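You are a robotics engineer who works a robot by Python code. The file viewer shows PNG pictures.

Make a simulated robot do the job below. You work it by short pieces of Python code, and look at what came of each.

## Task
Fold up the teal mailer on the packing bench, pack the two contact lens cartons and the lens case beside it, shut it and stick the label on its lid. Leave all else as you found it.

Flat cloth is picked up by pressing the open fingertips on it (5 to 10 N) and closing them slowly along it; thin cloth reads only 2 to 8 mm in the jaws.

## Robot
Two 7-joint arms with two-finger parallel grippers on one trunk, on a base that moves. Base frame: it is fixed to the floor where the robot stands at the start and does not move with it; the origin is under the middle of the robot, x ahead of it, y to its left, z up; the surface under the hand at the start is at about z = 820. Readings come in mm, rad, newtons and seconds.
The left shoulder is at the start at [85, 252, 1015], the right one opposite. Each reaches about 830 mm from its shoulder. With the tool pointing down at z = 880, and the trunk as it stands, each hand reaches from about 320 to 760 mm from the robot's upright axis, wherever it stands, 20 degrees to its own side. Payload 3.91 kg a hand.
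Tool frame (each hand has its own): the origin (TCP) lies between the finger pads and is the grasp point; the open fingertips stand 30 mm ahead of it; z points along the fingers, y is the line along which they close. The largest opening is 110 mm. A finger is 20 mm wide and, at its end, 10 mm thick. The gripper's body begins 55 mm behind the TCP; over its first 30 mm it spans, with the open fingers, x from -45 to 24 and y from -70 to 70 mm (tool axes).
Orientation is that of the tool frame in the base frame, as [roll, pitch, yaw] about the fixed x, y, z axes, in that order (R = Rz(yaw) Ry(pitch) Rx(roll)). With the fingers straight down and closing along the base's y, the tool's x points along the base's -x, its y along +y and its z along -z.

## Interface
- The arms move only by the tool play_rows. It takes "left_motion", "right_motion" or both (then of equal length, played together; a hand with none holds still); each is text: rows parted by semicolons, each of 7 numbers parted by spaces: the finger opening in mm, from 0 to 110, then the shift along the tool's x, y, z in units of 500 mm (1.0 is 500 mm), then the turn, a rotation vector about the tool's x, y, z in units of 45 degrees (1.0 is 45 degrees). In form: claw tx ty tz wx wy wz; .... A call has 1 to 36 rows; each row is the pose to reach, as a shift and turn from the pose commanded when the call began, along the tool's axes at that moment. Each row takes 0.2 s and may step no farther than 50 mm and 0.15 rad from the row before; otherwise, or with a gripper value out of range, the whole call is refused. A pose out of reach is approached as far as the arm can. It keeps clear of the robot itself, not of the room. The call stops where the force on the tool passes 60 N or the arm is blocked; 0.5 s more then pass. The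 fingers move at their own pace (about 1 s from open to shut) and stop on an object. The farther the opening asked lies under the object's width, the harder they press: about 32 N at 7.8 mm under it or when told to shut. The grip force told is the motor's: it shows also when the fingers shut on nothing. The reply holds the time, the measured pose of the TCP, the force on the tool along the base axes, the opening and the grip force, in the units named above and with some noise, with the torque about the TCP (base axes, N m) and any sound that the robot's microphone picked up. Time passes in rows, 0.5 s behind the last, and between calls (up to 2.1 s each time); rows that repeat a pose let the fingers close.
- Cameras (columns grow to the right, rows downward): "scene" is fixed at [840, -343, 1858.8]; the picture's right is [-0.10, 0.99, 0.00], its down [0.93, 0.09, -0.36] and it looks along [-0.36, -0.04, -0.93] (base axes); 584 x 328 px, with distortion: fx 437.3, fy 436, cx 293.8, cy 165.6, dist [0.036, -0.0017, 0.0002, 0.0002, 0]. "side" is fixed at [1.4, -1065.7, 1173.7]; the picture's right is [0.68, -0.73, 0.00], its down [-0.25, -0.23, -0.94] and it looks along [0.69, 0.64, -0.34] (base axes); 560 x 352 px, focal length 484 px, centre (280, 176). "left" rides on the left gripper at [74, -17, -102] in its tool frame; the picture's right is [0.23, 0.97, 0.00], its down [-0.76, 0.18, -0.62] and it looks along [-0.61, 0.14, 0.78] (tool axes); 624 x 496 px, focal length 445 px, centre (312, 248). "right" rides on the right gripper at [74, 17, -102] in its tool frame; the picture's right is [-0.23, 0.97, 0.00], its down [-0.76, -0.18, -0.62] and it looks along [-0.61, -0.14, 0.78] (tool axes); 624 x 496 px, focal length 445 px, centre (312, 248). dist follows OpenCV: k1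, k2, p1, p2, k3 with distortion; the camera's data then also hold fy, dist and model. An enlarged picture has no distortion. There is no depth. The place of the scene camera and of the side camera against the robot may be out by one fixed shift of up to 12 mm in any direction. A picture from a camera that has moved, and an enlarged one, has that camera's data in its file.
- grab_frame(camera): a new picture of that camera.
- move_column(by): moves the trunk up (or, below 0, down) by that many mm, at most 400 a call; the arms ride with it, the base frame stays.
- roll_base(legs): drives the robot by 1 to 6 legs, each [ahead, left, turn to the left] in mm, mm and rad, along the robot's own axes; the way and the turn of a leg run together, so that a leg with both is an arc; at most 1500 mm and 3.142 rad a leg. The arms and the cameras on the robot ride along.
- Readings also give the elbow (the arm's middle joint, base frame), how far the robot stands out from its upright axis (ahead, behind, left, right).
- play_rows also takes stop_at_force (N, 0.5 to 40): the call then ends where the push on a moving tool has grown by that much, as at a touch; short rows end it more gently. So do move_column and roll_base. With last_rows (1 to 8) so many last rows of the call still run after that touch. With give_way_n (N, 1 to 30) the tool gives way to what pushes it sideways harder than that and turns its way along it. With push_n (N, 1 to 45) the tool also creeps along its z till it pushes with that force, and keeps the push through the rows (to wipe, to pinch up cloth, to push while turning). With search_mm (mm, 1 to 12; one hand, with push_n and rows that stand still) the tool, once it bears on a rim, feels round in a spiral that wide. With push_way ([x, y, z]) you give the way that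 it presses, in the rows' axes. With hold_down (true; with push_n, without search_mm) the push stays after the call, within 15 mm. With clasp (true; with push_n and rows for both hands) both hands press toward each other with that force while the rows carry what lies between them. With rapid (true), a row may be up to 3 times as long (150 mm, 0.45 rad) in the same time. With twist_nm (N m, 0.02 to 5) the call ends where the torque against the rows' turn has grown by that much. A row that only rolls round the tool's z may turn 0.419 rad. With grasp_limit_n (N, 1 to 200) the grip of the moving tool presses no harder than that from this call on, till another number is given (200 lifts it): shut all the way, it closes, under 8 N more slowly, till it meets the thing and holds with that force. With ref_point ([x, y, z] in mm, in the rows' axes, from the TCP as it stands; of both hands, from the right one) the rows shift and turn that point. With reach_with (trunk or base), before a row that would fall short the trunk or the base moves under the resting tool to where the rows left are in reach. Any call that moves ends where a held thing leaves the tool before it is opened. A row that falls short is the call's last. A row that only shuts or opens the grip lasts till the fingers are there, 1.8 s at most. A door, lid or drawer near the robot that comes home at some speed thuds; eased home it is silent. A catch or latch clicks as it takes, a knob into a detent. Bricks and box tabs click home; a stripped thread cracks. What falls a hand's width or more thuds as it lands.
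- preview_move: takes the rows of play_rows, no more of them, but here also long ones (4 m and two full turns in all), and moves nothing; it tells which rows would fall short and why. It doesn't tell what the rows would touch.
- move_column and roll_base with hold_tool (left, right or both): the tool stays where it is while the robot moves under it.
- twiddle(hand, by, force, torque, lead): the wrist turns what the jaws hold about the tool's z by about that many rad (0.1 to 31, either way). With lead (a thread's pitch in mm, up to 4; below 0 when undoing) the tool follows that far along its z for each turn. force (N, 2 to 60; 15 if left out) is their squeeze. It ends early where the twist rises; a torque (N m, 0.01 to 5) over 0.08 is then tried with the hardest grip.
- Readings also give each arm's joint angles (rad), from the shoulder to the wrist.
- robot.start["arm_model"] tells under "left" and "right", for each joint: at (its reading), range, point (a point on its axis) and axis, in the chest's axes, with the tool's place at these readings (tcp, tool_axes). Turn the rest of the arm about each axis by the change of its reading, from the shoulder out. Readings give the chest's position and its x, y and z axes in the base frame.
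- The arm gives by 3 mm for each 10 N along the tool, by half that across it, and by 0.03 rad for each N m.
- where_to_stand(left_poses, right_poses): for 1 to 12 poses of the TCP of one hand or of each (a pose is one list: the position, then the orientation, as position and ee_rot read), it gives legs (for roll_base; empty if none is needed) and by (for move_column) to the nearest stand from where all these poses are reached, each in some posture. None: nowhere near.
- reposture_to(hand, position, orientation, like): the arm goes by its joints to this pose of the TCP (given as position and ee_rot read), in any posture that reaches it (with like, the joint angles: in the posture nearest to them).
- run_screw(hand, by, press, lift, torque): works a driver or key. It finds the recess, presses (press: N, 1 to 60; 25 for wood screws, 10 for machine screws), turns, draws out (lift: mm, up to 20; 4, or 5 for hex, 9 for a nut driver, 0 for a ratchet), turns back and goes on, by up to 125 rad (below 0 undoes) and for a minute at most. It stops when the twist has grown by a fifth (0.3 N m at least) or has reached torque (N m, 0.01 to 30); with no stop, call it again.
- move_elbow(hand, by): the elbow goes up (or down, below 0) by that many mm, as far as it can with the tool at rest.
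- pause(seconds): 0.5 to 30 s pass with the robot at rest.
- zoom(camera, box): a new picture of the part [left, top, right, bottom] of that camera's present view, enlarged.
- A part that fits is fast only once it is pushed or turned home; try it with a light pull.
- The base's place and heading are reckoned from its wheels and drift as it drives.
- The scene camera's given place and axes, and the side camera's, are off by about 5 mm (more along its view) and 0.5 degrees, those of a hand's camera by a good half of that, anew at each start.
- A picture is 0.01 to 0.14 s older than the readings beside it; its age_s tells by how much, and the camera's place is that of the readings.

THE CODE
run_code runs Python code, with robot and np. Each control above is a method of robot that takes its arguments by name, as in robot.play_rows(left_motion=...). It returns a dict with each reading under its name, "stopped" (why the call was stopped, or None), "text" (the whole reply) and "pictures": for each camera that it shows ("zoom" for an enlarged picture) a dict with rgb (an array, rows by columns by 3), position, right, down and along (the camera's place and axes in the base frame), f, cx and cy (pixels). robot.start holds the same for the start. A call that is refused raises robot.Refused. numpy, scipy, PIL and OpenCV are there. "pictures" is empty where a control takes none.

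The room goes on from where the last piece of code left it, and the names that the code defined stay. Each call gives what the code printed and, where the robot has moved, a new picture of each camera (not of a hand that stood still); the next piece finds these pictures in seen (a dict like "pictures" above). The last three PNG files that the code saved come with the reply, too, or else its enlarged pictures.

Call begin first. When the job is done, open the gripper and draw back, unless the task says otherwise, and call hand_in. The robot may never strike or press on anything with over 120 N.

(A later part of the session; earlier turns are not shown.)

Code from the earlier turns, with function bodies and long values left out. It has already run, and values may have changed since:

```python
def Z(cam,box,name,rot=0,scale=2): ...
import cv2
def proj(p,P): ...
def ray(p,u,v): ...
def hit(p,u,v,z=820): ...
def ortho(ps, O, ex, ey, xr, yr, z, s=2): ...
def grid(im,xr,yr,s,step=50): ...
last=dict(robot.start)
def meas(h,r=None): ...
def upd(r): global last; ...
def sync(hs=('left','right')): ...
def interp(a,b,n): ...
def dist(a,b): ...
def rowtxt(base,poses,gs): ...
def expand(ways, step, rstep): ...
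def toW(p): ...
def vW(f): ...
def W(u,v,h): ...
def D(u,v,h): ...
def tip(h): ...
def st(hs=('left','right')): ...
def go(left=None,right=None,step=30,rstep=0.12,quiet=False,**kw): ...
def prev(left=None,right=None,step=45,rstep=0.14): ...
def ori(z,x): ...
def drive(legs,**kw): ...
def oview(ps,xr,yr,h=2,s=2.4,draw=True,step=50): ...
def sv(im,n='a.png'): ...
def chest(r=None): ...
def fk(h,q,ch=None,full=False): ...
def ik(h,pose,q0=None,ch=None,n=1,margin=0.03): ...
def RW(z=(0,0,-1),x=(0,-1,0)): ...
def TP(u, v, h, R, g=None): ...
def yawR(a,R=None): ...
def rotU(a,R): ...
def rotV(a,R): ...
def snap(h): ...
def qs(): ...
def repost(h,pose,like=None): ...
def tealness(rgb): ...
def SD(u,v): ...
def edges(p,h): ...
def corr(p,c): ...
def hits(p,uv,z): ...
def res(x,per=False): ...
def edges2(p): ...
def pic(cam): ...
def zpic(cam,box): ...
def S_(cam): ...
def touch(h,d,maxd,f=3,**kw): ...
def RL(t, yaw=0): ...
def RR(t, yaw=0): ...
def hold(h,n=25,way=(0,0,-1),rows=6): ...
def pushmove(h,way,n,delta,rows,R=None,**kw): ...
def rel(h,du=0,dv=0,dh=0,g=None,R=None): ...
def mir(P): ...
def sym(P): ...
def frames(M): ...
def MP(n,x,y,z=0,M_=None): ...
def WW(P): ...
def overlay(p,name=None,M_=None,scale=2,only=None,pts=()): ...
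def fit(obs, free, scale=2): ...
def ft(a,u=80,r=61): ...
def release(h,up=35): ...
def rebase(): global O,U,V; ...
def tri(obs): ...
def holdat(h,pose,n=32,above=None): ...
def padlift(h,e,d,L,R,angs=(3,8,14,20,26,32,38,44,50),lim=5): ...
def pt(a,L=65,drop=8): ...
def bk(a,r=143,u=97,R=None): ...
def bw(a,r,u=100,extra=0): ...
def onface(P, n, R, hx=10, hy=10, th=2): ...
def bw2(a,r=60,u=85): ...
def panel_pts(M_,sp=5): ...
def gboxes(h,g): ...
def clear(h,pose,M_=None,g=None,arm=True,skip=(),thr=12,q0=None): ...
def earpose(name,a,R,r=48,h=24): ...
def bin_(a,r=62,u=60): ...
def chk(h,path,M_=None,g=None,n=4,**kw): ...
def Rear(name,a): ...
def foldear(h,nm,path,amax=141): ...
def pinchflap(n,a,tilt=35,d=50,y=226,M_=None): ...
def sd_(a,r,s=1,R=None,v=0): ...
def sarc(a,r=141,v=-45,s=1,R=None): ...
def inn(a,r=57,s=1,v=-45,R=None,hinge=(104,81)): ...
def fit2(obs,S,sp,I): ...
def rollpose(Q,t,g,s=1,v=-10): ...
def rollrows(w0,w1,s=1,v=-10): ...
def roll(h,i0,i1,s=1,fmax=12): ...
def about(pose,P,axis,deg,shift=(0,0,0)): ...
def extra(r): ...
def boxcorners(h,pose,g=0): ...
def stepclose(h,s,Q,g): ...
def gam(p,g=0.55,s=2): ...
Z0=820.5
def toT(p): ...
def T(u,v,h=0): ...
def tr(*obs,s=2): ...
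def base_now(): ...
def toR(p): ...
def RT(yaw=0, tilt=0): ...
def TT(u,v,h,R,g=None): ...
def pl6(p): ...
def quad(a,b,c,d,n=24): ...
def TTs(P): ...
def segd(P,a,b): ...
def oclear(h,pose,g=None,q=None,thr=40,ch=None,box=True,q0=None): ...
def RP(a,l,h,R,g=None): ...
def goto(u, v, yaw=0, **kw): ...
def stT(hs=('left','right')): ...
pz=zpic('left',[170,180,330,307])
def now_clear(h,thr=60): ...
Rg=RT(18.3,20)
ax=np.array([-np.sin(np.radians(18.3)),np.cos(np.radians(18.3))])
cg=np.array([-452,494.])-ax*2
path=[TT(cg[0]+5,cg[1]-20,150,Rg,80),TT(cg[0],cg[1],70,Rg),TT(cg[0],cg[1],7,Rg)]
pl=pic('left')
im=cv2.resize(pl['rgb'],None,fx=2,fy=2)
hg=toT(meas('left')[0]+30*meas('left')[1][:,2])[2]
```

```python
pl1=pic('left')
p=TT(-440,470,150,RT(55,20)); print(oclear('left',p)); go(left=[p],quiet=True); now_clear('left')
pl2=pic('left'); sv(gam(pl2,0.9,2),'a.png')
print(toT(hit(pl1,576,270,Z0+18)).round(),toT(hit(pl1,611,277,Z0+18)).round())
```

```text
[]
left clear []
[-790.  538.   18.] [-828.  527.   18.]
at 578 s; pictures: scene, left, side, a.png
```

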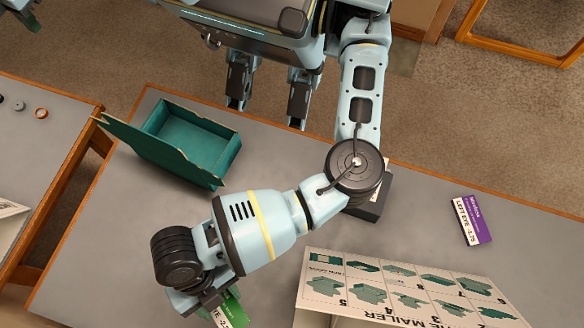

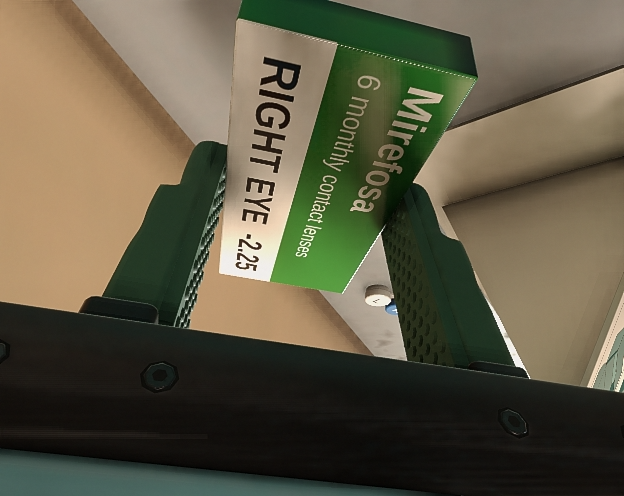

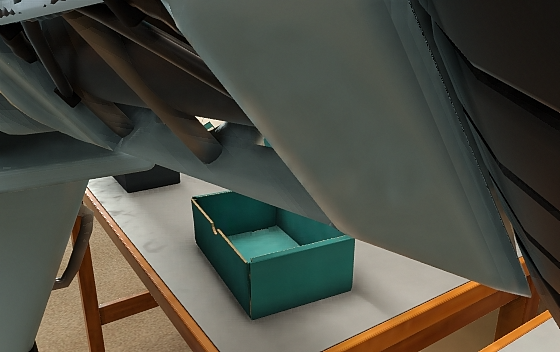

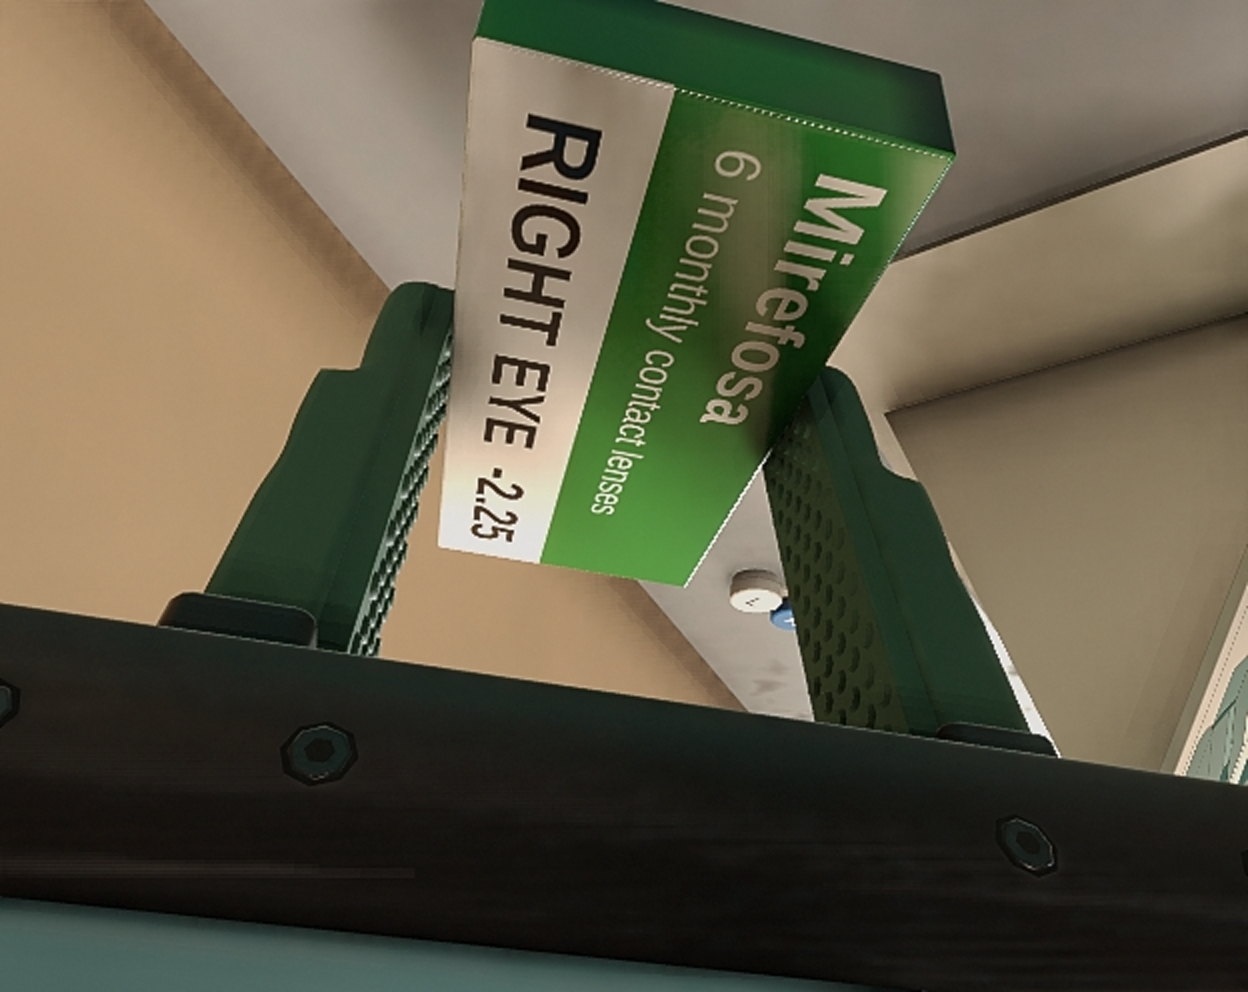

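```python
go(left=[TT(-440,430,170,RT(10,20)),TT(-440,300,170,RT(-7,20))],quiet=True); now_clear('left')
goto(-240,-350,-5); stT()
Rp=rotU(20,RW())
path=[TP(-200,-50,160,Rp),TP(-25,-25,140,Rp),TP(-25,2,110,Rp),TP(-25,2,10,Rp)]
prev(left=path); chk('left',path,g=66)
go(left=path[:2])
pl=pic('left'); pr=pic('right'); overlay(pl,'a.png'); pc=zpic('scene',[80,60,310,230]); overlay(pc,'b.png')
```

```text
left clear []
None [] base T [-241. -345.    0.] yaw -4.9 t 583.0
l tipT [-371.6  144.3  169.7] elbow [-688.    1.  353.] F [-0.4 -1.  -0.4] open 53.9 gf 9.8
r tipT [ 159.6 -114.3  280.5] elbow [ 349. -306.  350.] F [-0.8 -0.2  0.4] open 0.0 gf 24.8
9 rows: every row is in reach
 seg 3 [(4.8, 'tipA', 'base'), (4.8, 'tipB', 'base')]
l tip [-25.8 -25.3 139.5] F [0.  0.  0.3] open 53.9 gf 9.9 err 0.9 0.004
at 585 s; pictures: scene, right, left, side, a.png, b.png
```

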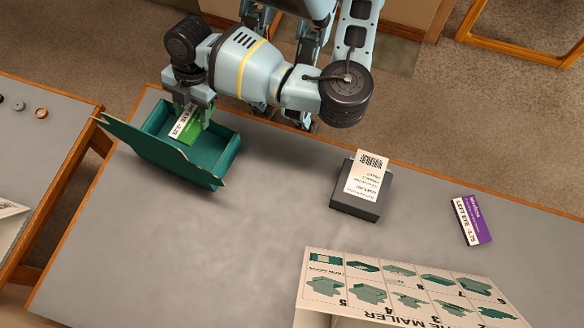

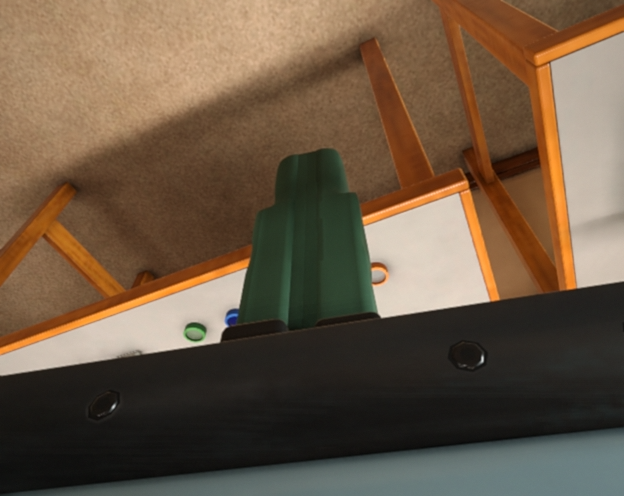

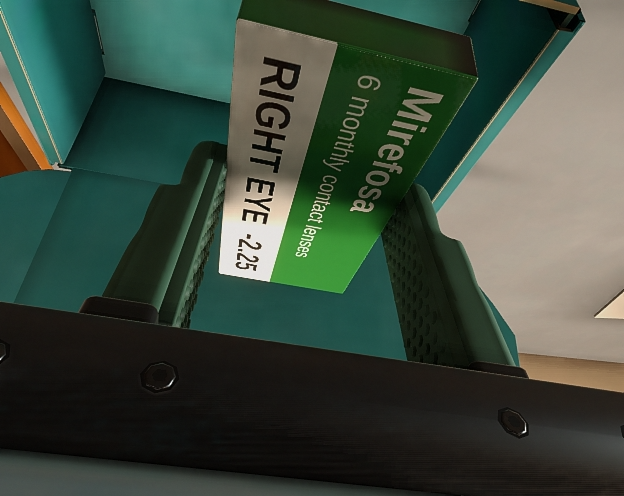

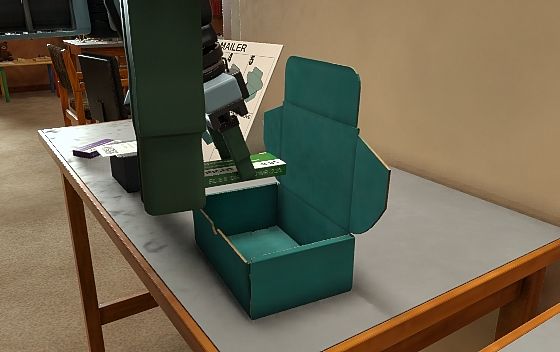

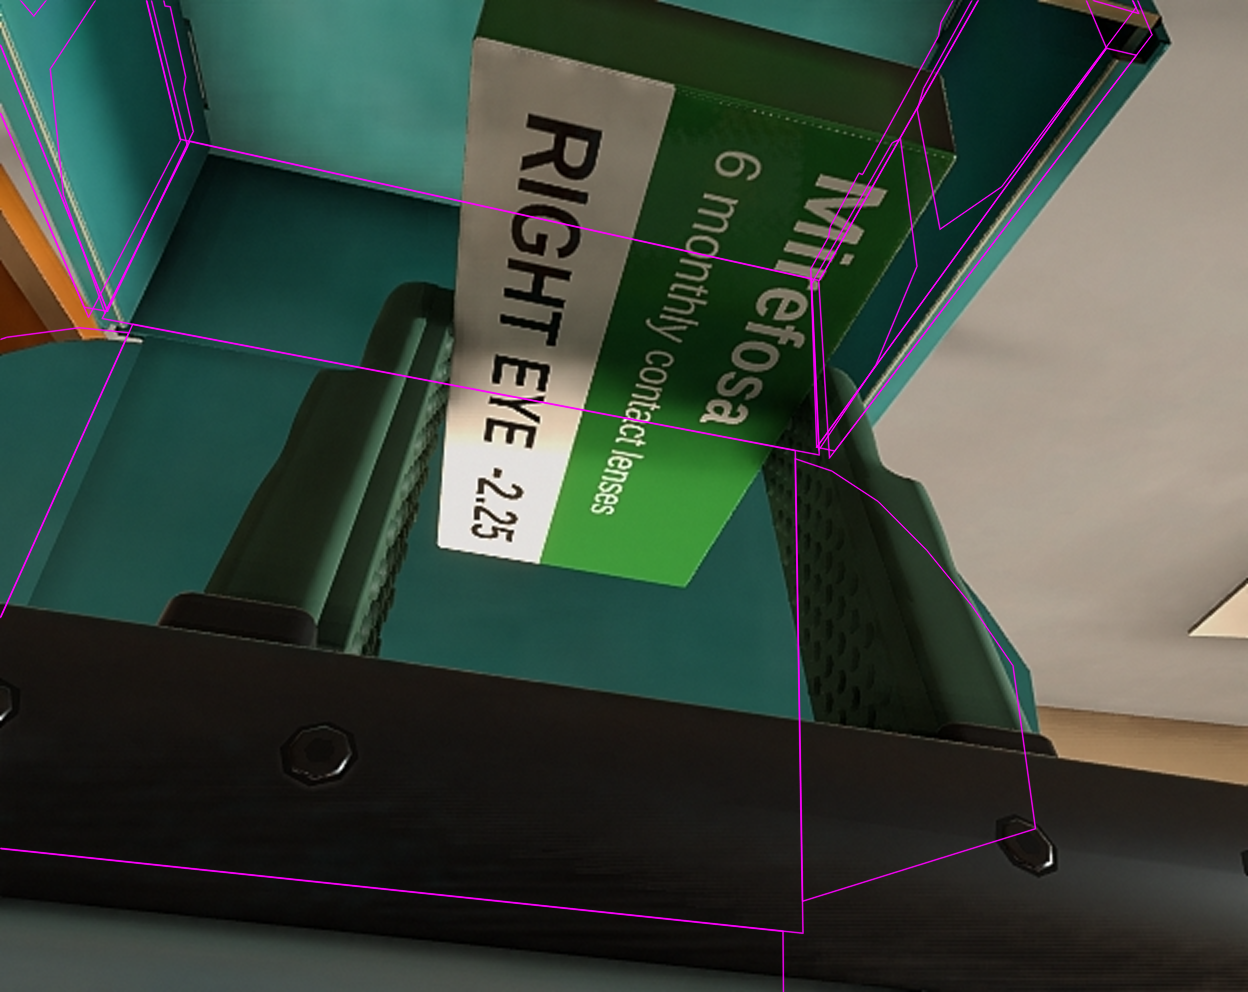

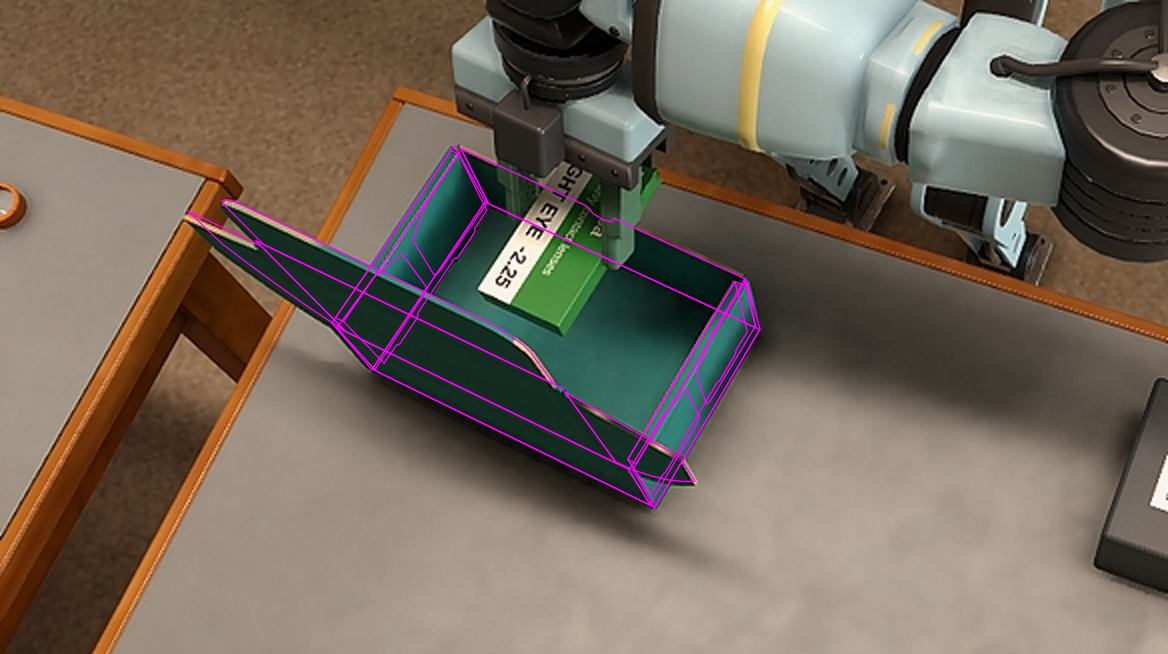

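```python
go(left=[TP(-27,6,110,Rp)],step=15,quiet=True)
r=go(left=[TP(-27,6,25,Rp)],step=5,stop_at_force=4)
if not r['stopped']:
    r=go(left=[TP(-27,6,6,Rp)],step=2,stop_at_force=3)
    if tip('left')[2]<14:
        go(left=[rel('left',g=68)]*3,grasp_limit_n=200)
        go(left=[rel('left',dh=40),TP(-27,-20,150,Rp)],step=20)
pl=pic('left'); overlay(pl,'a.png')
```

```text
l tip [-25.1   6.5  24.3] F [ 0.1 -0.7  0.4] open 53.9 gf 9.8 err 2.1 0.003
  >> ["stopped in row 10 (left hand): the force on the tool changed by as much as was asked; the commanded pose now lies on the row's line, as far along as the tool got"]
STOPPED stopped in row 10 (left hand): the force on the tool changed by as much as was asked; the commanded pose now lies on the row's line, as far along as the tool got
l tip [-26.7   6.    9.5] F [ 0.6 -0.5  0. ] open 53.9 gf 9.9 err 0.0 0.000
l tip [-26.7   6.    9.5] F [-0.6  0.1 -0.4] open 67.6 gf 0.1 err 0.0 0.000
l tip [-27.6 -20.8 149.4] F [0.2 0.1 0.1] open 67.6 gf 0.0 err 1.1 0.004
at 596 s; pictures: scene, left, side, a.png
```

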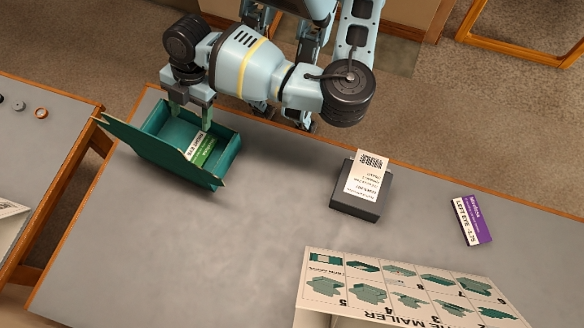

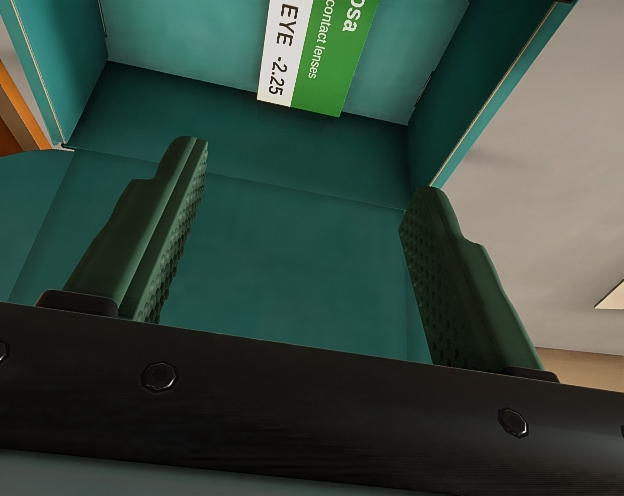

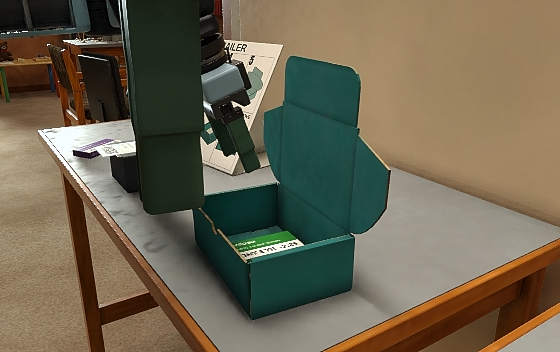

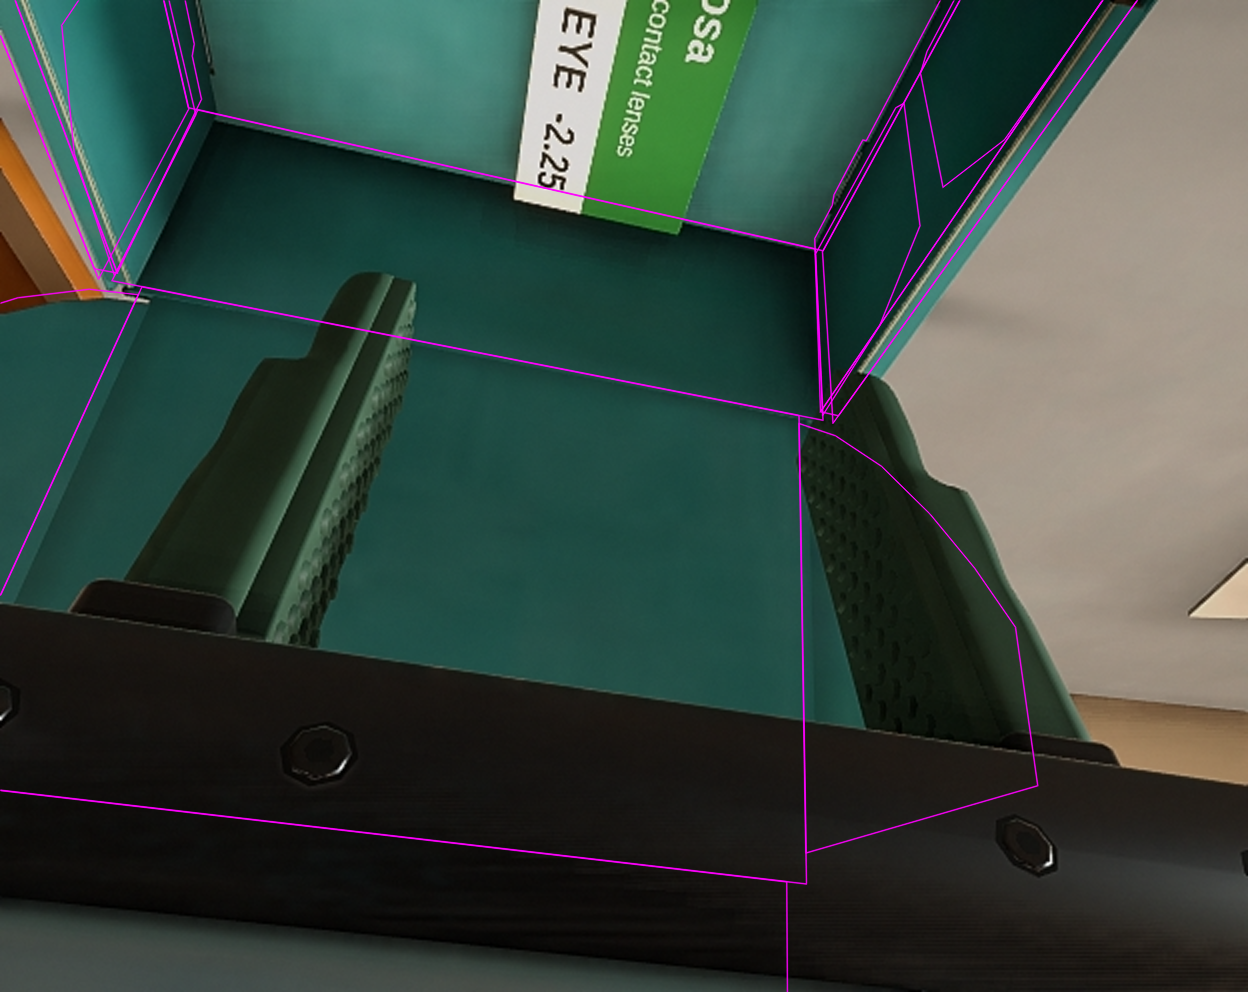

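```python
go(left=[TP(-60,-70,190,rotU(10,RW())),RP(330,230,230,RT(-5,0),80)],quiet=True); stT(); print(last['stands out'])
pc=pic('scene')
for n,(x,y) in dict(frame1=(1150,112),frame2=(1405,172),frame3=(1459,135),skirt1=(505,58),skirt2=(620,90),skirt3=(1140,95)).items(): print(n,toT(hit(pc,x/2.5,y/2.5,0)).round())
sv(gam(zpic('side',[0,20,200,146]),0.7,2),'a.png'); sv(gam(zpic('scene',[400,0,584,104]),0.8,2),'b.png')
```

```text
l tipT [-442.     1.7  229.4] elbow [-734.  -46.  362.] F [-0.7 -0.7  0. ] open 80.0 gf 0.0
r tipT [ 159.3 -114.1  280.5] elbow [ 349. -306.  350.] F [0.2 0.2 0.3] open 0.0 gf 25.1
[376.0, 285.0, 589.0, 653.0]
frame1 [ -932. -1098.  -820.]
frame2 [-1428. -1114.  -820.]
frame3 [-1516. -1234.  -820.]
skirt1 [ 357. -800. -820.]
skirt2 [ 103. -804. -820.]
skirt3 [ -905. -1133.  -820.]
at 598 s; pictures: scene, left, side, a.png, b.png
```

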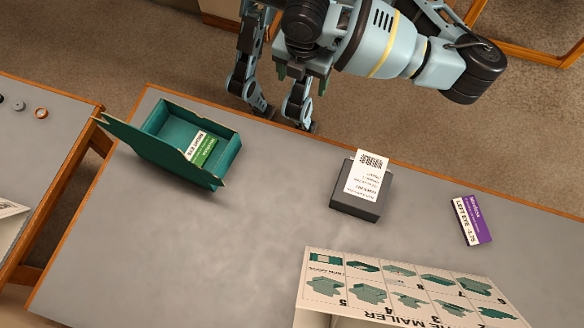

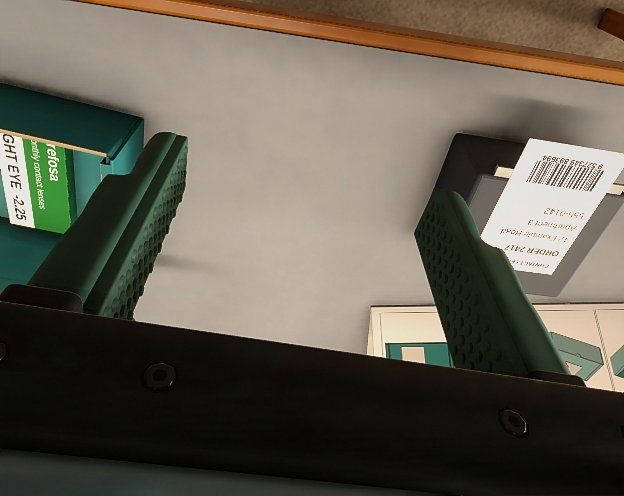

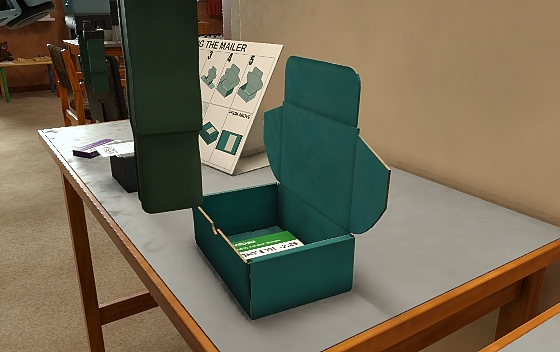

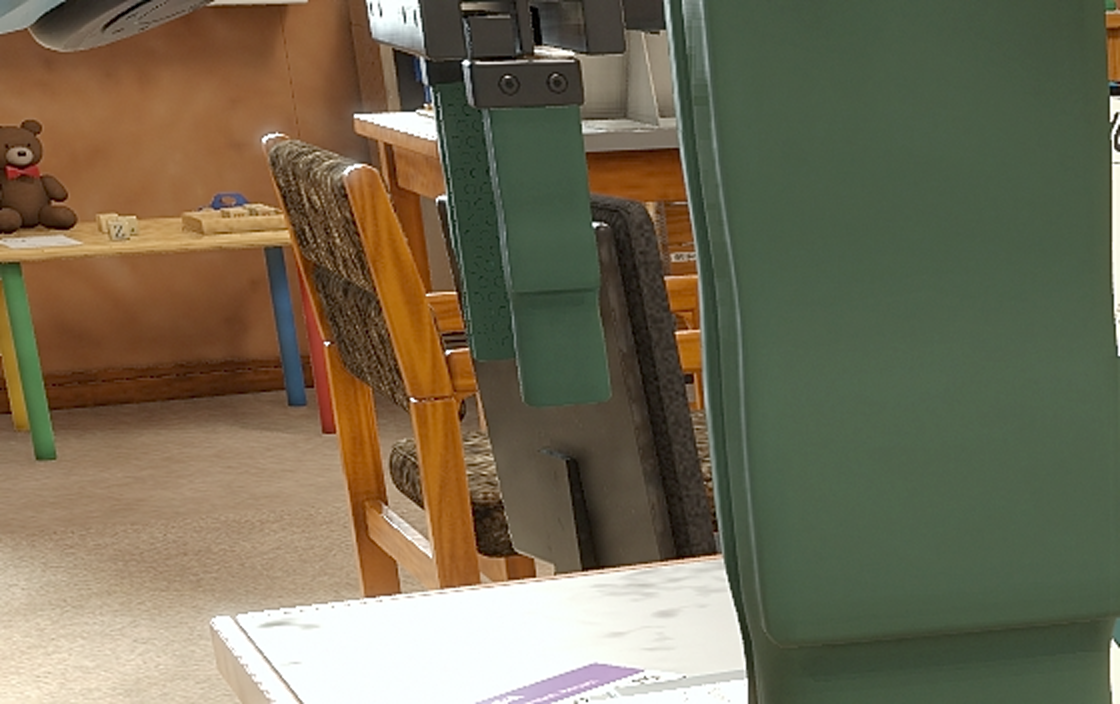

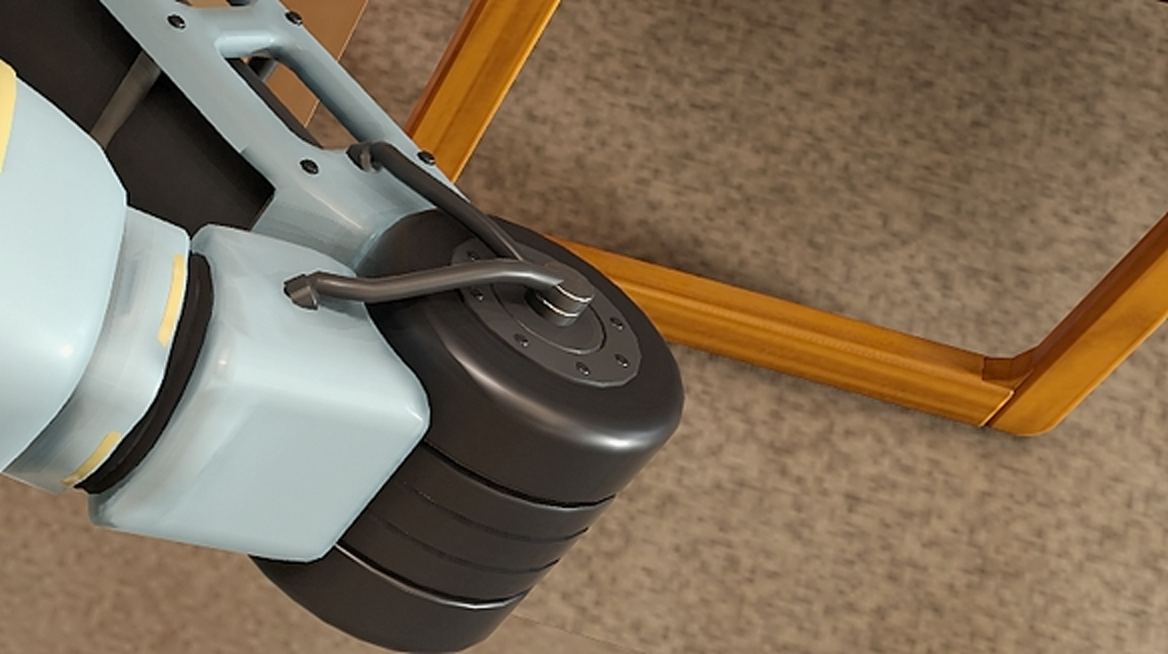

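```python
go(right=[RP(330,-250,260,RT(-5,0),80)],quiet=True)
goto(-960,-390,0); stT()
look=RP(330,400,300,RT(60,35),80); prev(left=[look]); print(oclear('left',look))
go(left=[look],quiet=True); stT(['left'])
pl=pic('left'); sv(gam(pl,0.9,2),'a.png')
```

```text
None [] base T [-955. -390.    0.] yaw 0.4 t 607.1
l tipT [-1190.8   -58.1   229.5] elbow [-1478.  -135.   364.] F [0.1 0.3 0.1] open 80.0 gf 0.0
r tipT [-710.1  -54.9  259.3] elbow [-440. -125.  351.] F [-0.3 -0.5  0.3] open 80.3 gf 0.1
9 rows: left hand would fall short: row 9 (row 9: joint 1, 4, 6 at its end (1 is at the shoulder); short by 9.0 mm and 0.07 rad; the last pose is in reach with the trunk moved by -50.0 mm; with reach_with the robot looks for a place from which the rows are in reach)
[(-99, 'noIK')]
  >> ['left hand out of reach, approached as far as the arm can: row 10 (row 10: joint 4, 6 at its end (1 is at the shoulder); short by 16.0 mm and 0.122 rad)']
OFF TARGET
l tip [-1111.   -350.1   292.2] F [ 0.3 -0.5 -0.7] open 80.0 gf 0.0 err 16.9 0.119
l tipT [-1340.9   -59.2   292.2] elbow [-1520.  -247.   427.] F [-0.6 -0.1 -0.7] open 80.0 gf 0.0
at 609 s; pictures: scene, right, left, side, a.png
```

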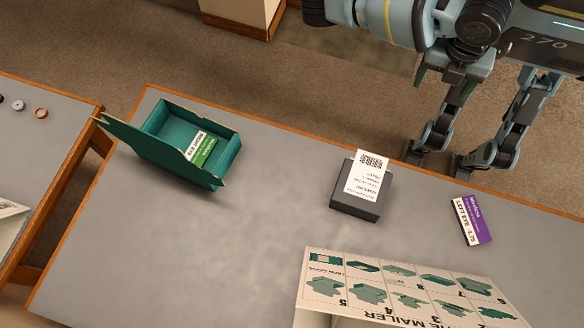

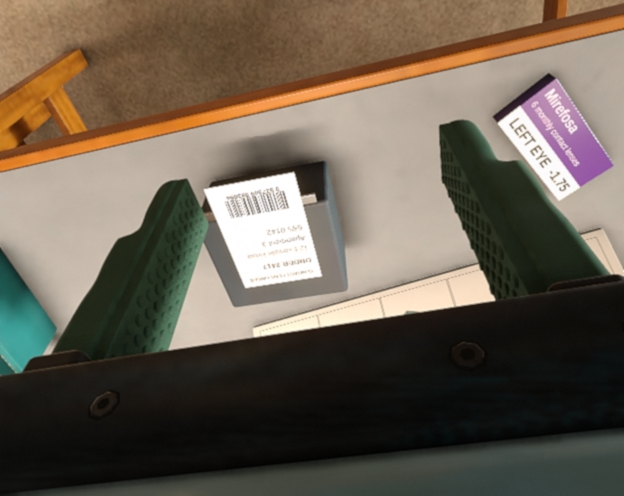

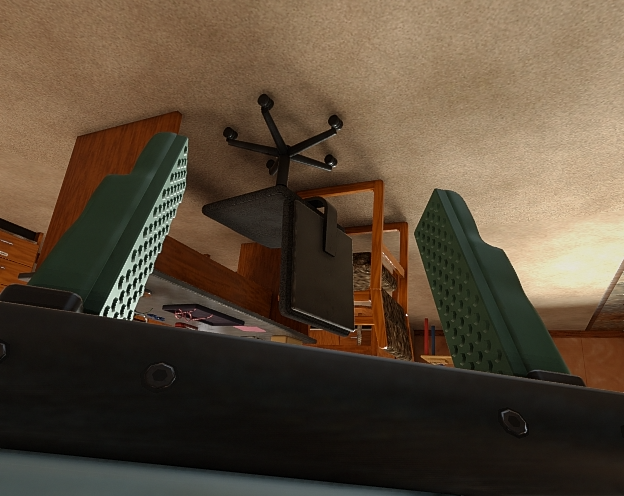

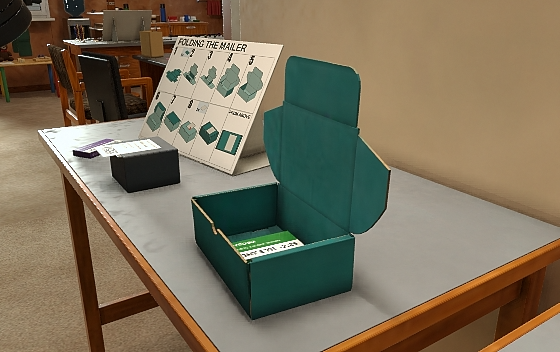

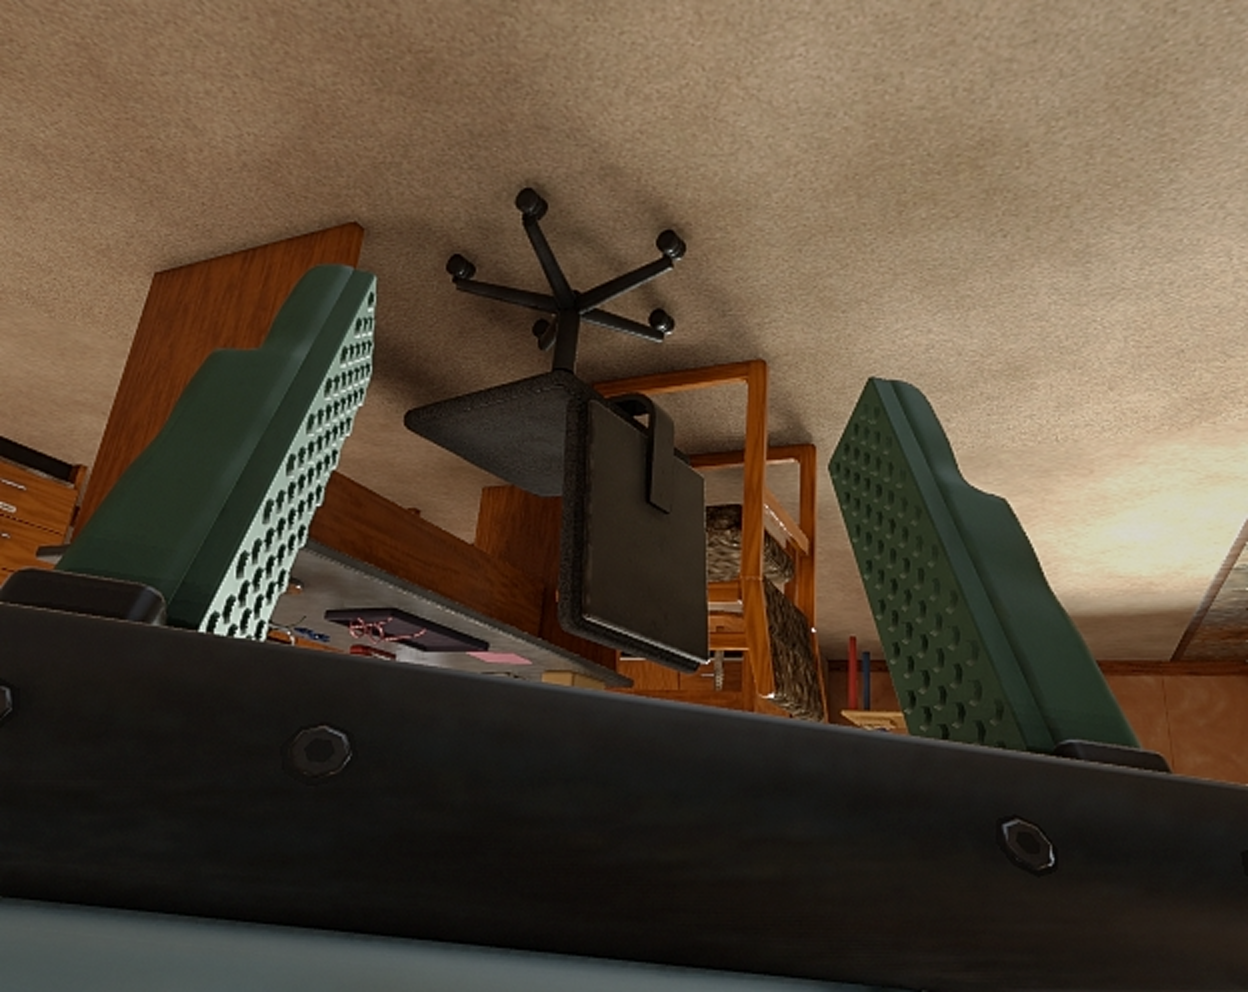

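```python
for n,(x,y) in dict(w1=(530,195),w2=(670,240),w3=(460,262),desk1=(358,224),desk2=(155,273),chair=(765,362),top=(624,0),tl=(0,0),tr=(1247,0)).items(): print(n,toT(hit(pl,x/2,y/2,0)).round())
look=RP(400,380,260,RT(20,10),80); print(oclear('left',look))
go(left=[look],quiet=True); stT(['left'])
pl=pic('left'); sv(gam(pl,0.9,2),'a.png')
```

```text
w1 [-2460.   751.  -820.]
w2 [-2684.   532.  -820.]
w3 [-2614.  1025.  -820.]
desk1 [-2424.  1166.  -820.]
desk2 [-2420.  1802.  -820.]
chair [-3250.   480.  -820.]
top [-2109.   383.  -820.]
tl [-1755.  1355.  -820.]
tr [-2417.  -465.  -820.]
[]
l tipT [-1337.7     5.6   262.7] elbow [-1528.  -249.   390.] F [ 0.1  0.8 -0.2] open 80.0 gf 0.0
at 611 s; pictures: scene, left, side, a.png
```

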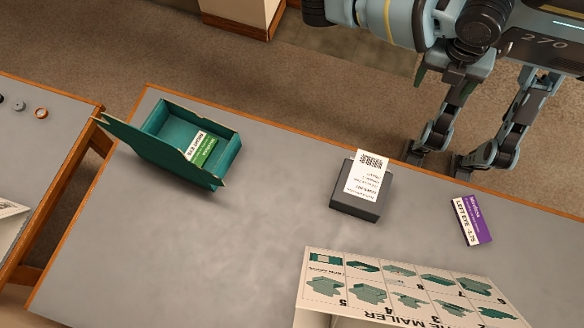

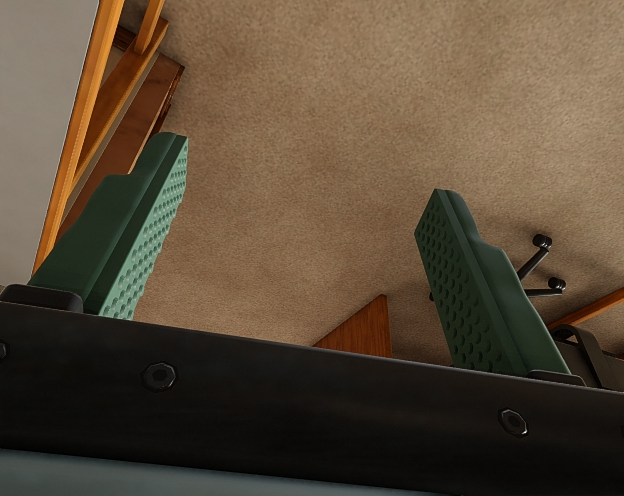

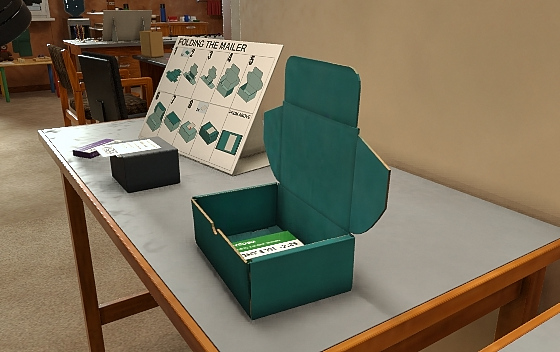

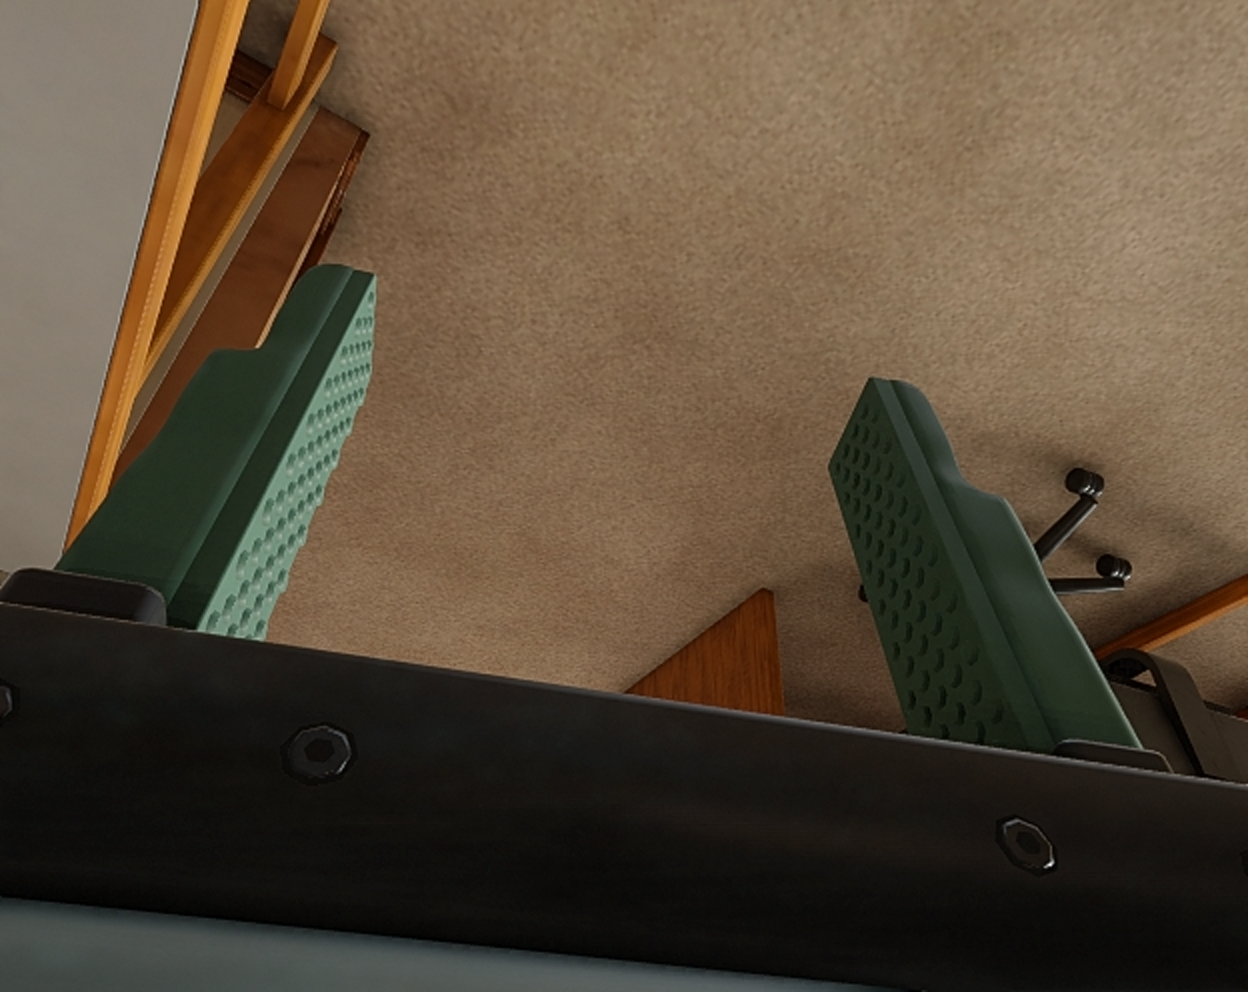

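```python
print('wall corner',toT(hit(pl,368/2,134/2,0)).round(),'leg',toT(hit(pl,337/2,42/2,0)).round(),'edge',[toT(hit(pl,x/2,y/2,Z0)).round() for x,y in [(235,0),(85,500)]])
Rq=RT(30,20)
p=TT(-885,60,130,Rq,80); prev(right=[p]); print(oclear('right',p))
go(right=[p],left=[RP(330,300,260,RT(0,0),80)],quiet=True); stT()
pr=pic('right'); sv(gam(pr,0.9,2),'a.png')
```

```text
wall corner [-1276.   642.  -820.] leg [-1198.   546.  -820.] edge [array([-1220.,   124.,     0.]), array([-1216.,   495.,     0.])]
6 rows: every row is in reach
[]
l tipT [-1257.1   -63.6   261.5] elbow [-1511.  -220.   411.] F [ 0.4 -0.1  0.1] open 80.0 gf 0.0
r tipT [-885.2   57.6  130.6] elbow [-544.  -36.  298.] F [ 0.  -1.  -0.1] open 80.3 gf 0.1
at 613 s; pictures: scene, right, left, side, a.png
```

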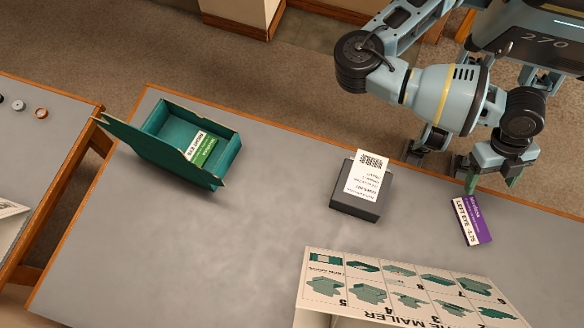

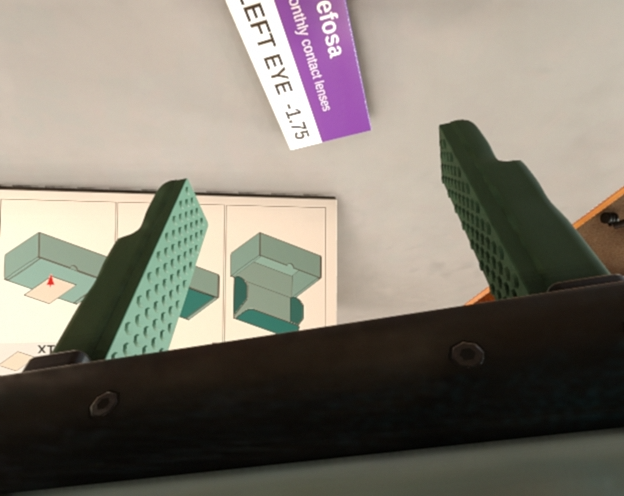

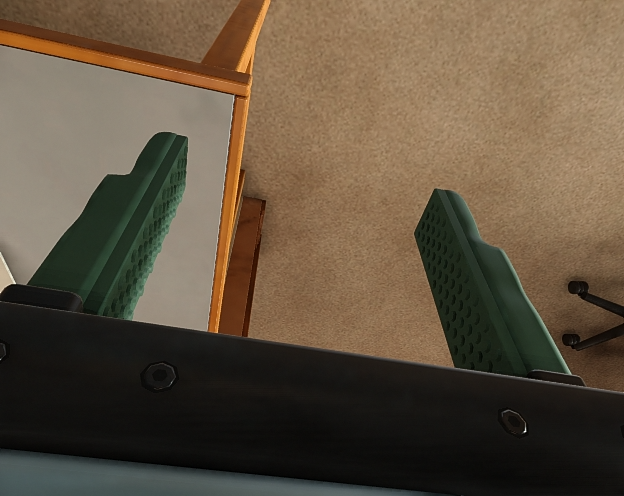

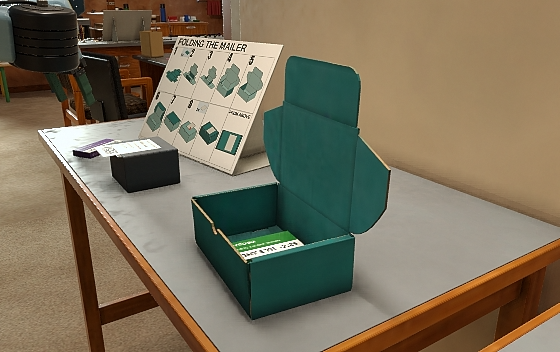

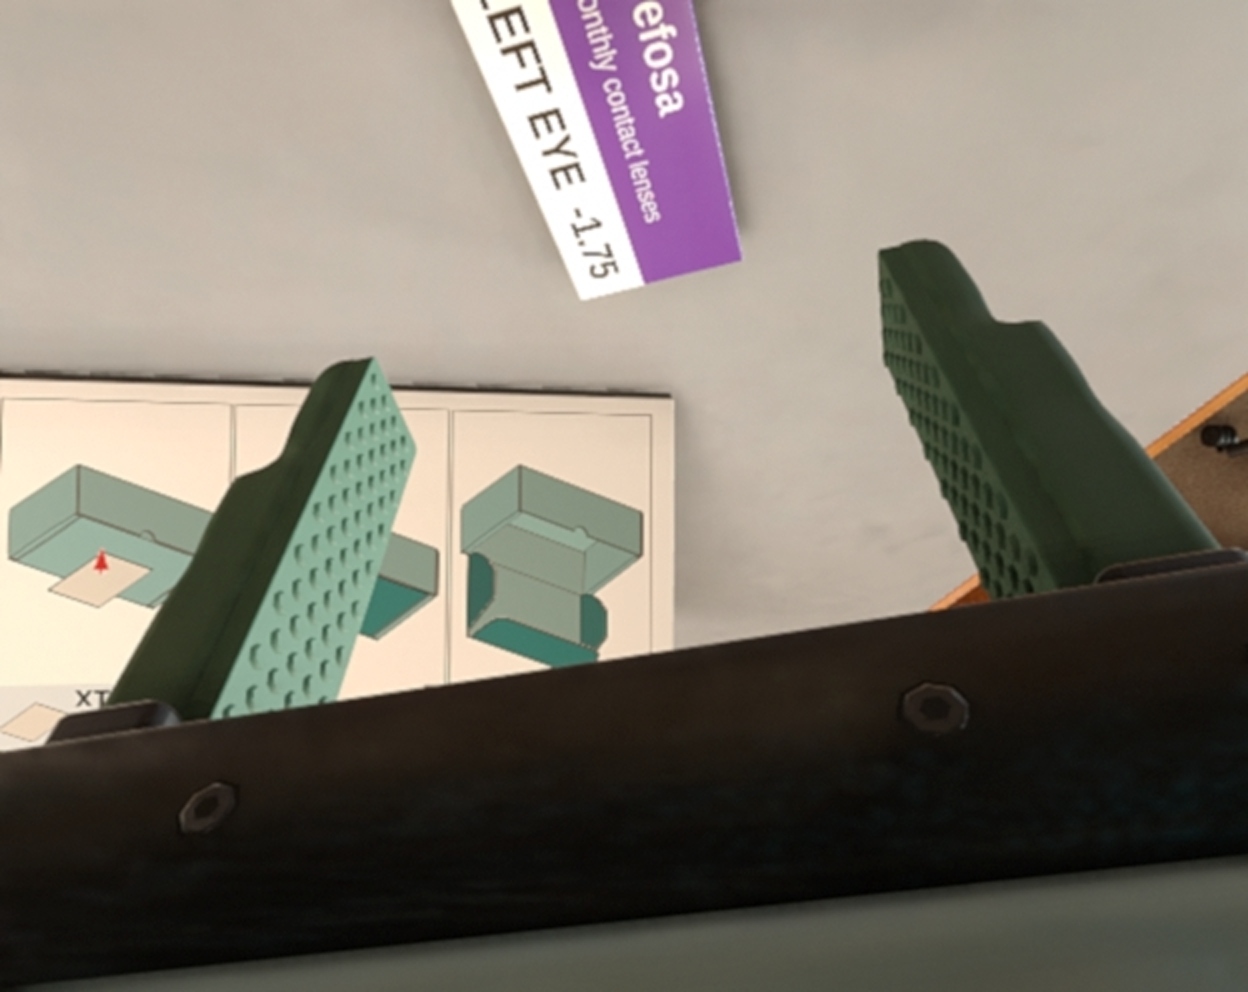

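```python
P=[toT(hit(pr,x/2,y/2,Z0+15))[:2] for x,y in [(582,300),(741,260),(451,0),(693,0)]]; print(np.round(P,1))
ax=(P[0]-P[2])/np.linalg.norm(P[0]-P[2])+(P[1]-P[3])/np.linalg.norm(P[1]-P[3]); ax/=np.linalg.norm(ax)
yw=np.degrees(np.arctan2(-ax[0],ax[1])); c=(P[0]+P[1])/2-ax*(57.5+1); print(yw,c,np.linalg.norm(P[0]-P[1]), 'card BL',toT(hit(pr,672/2,395/2,Z0)).round())
Rq=RT(yw,20); print(oclear('right',TT(c[0],c[1],6,Rq,80)))
go(right=[TT(c[0],c[1],70,Rq),TT(c[0],c[1],28,Rq)],step=15,quiet=True); now_clear('right')
r=go(right=[TT(c[0],c[1],6,Rq)],step=6,stop_at_force=5,quiet=True); stT(['right']); now_clear('right')
if not r['stopped']:
    go(right=[rel('right',g=0)]*4,grasp_limit_n=12,quiet=True); stT(['right'])
    hp=toT(meas('right')[0]+30*meas('right')[1][:,2])[2]
    go(right=[rel('right',dh=25)],step=8,quiet=True)
    go(right=[TT(-860,40,170,Rq)],step=20,quiet=True); stT(['right']); print(hp)
```

```text
[[-910.6  160.2]
 [-956.   130.8]
 [-853.9   71.5]
 [-909.9   56.1]]
32.152982781564354 [-902.1542085    95.96112999] 54.16110312073838 card BL [-966.  219.    0.]
[]
right clear []
r tipT [-903.5   95.7    6.9] elbow [-565.  -38.  237.] F [-0.1 -0.4  0.3] open 80.3 gf 0.2
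right clear []
r tipT [-902.9   94.9    6.9] elbow [-565.  -38.  237.] F [0.  0.1 0.5] open 54.0 gf 9.7
r tipT [-860.1   39.8  170.2] elbow [-520.  -48.  317.] F [ 0.3 -0.7 -1.5] open 54.0 gf 9.7
6.888266741074062
at 623 s; pictures: scene, right, side
```

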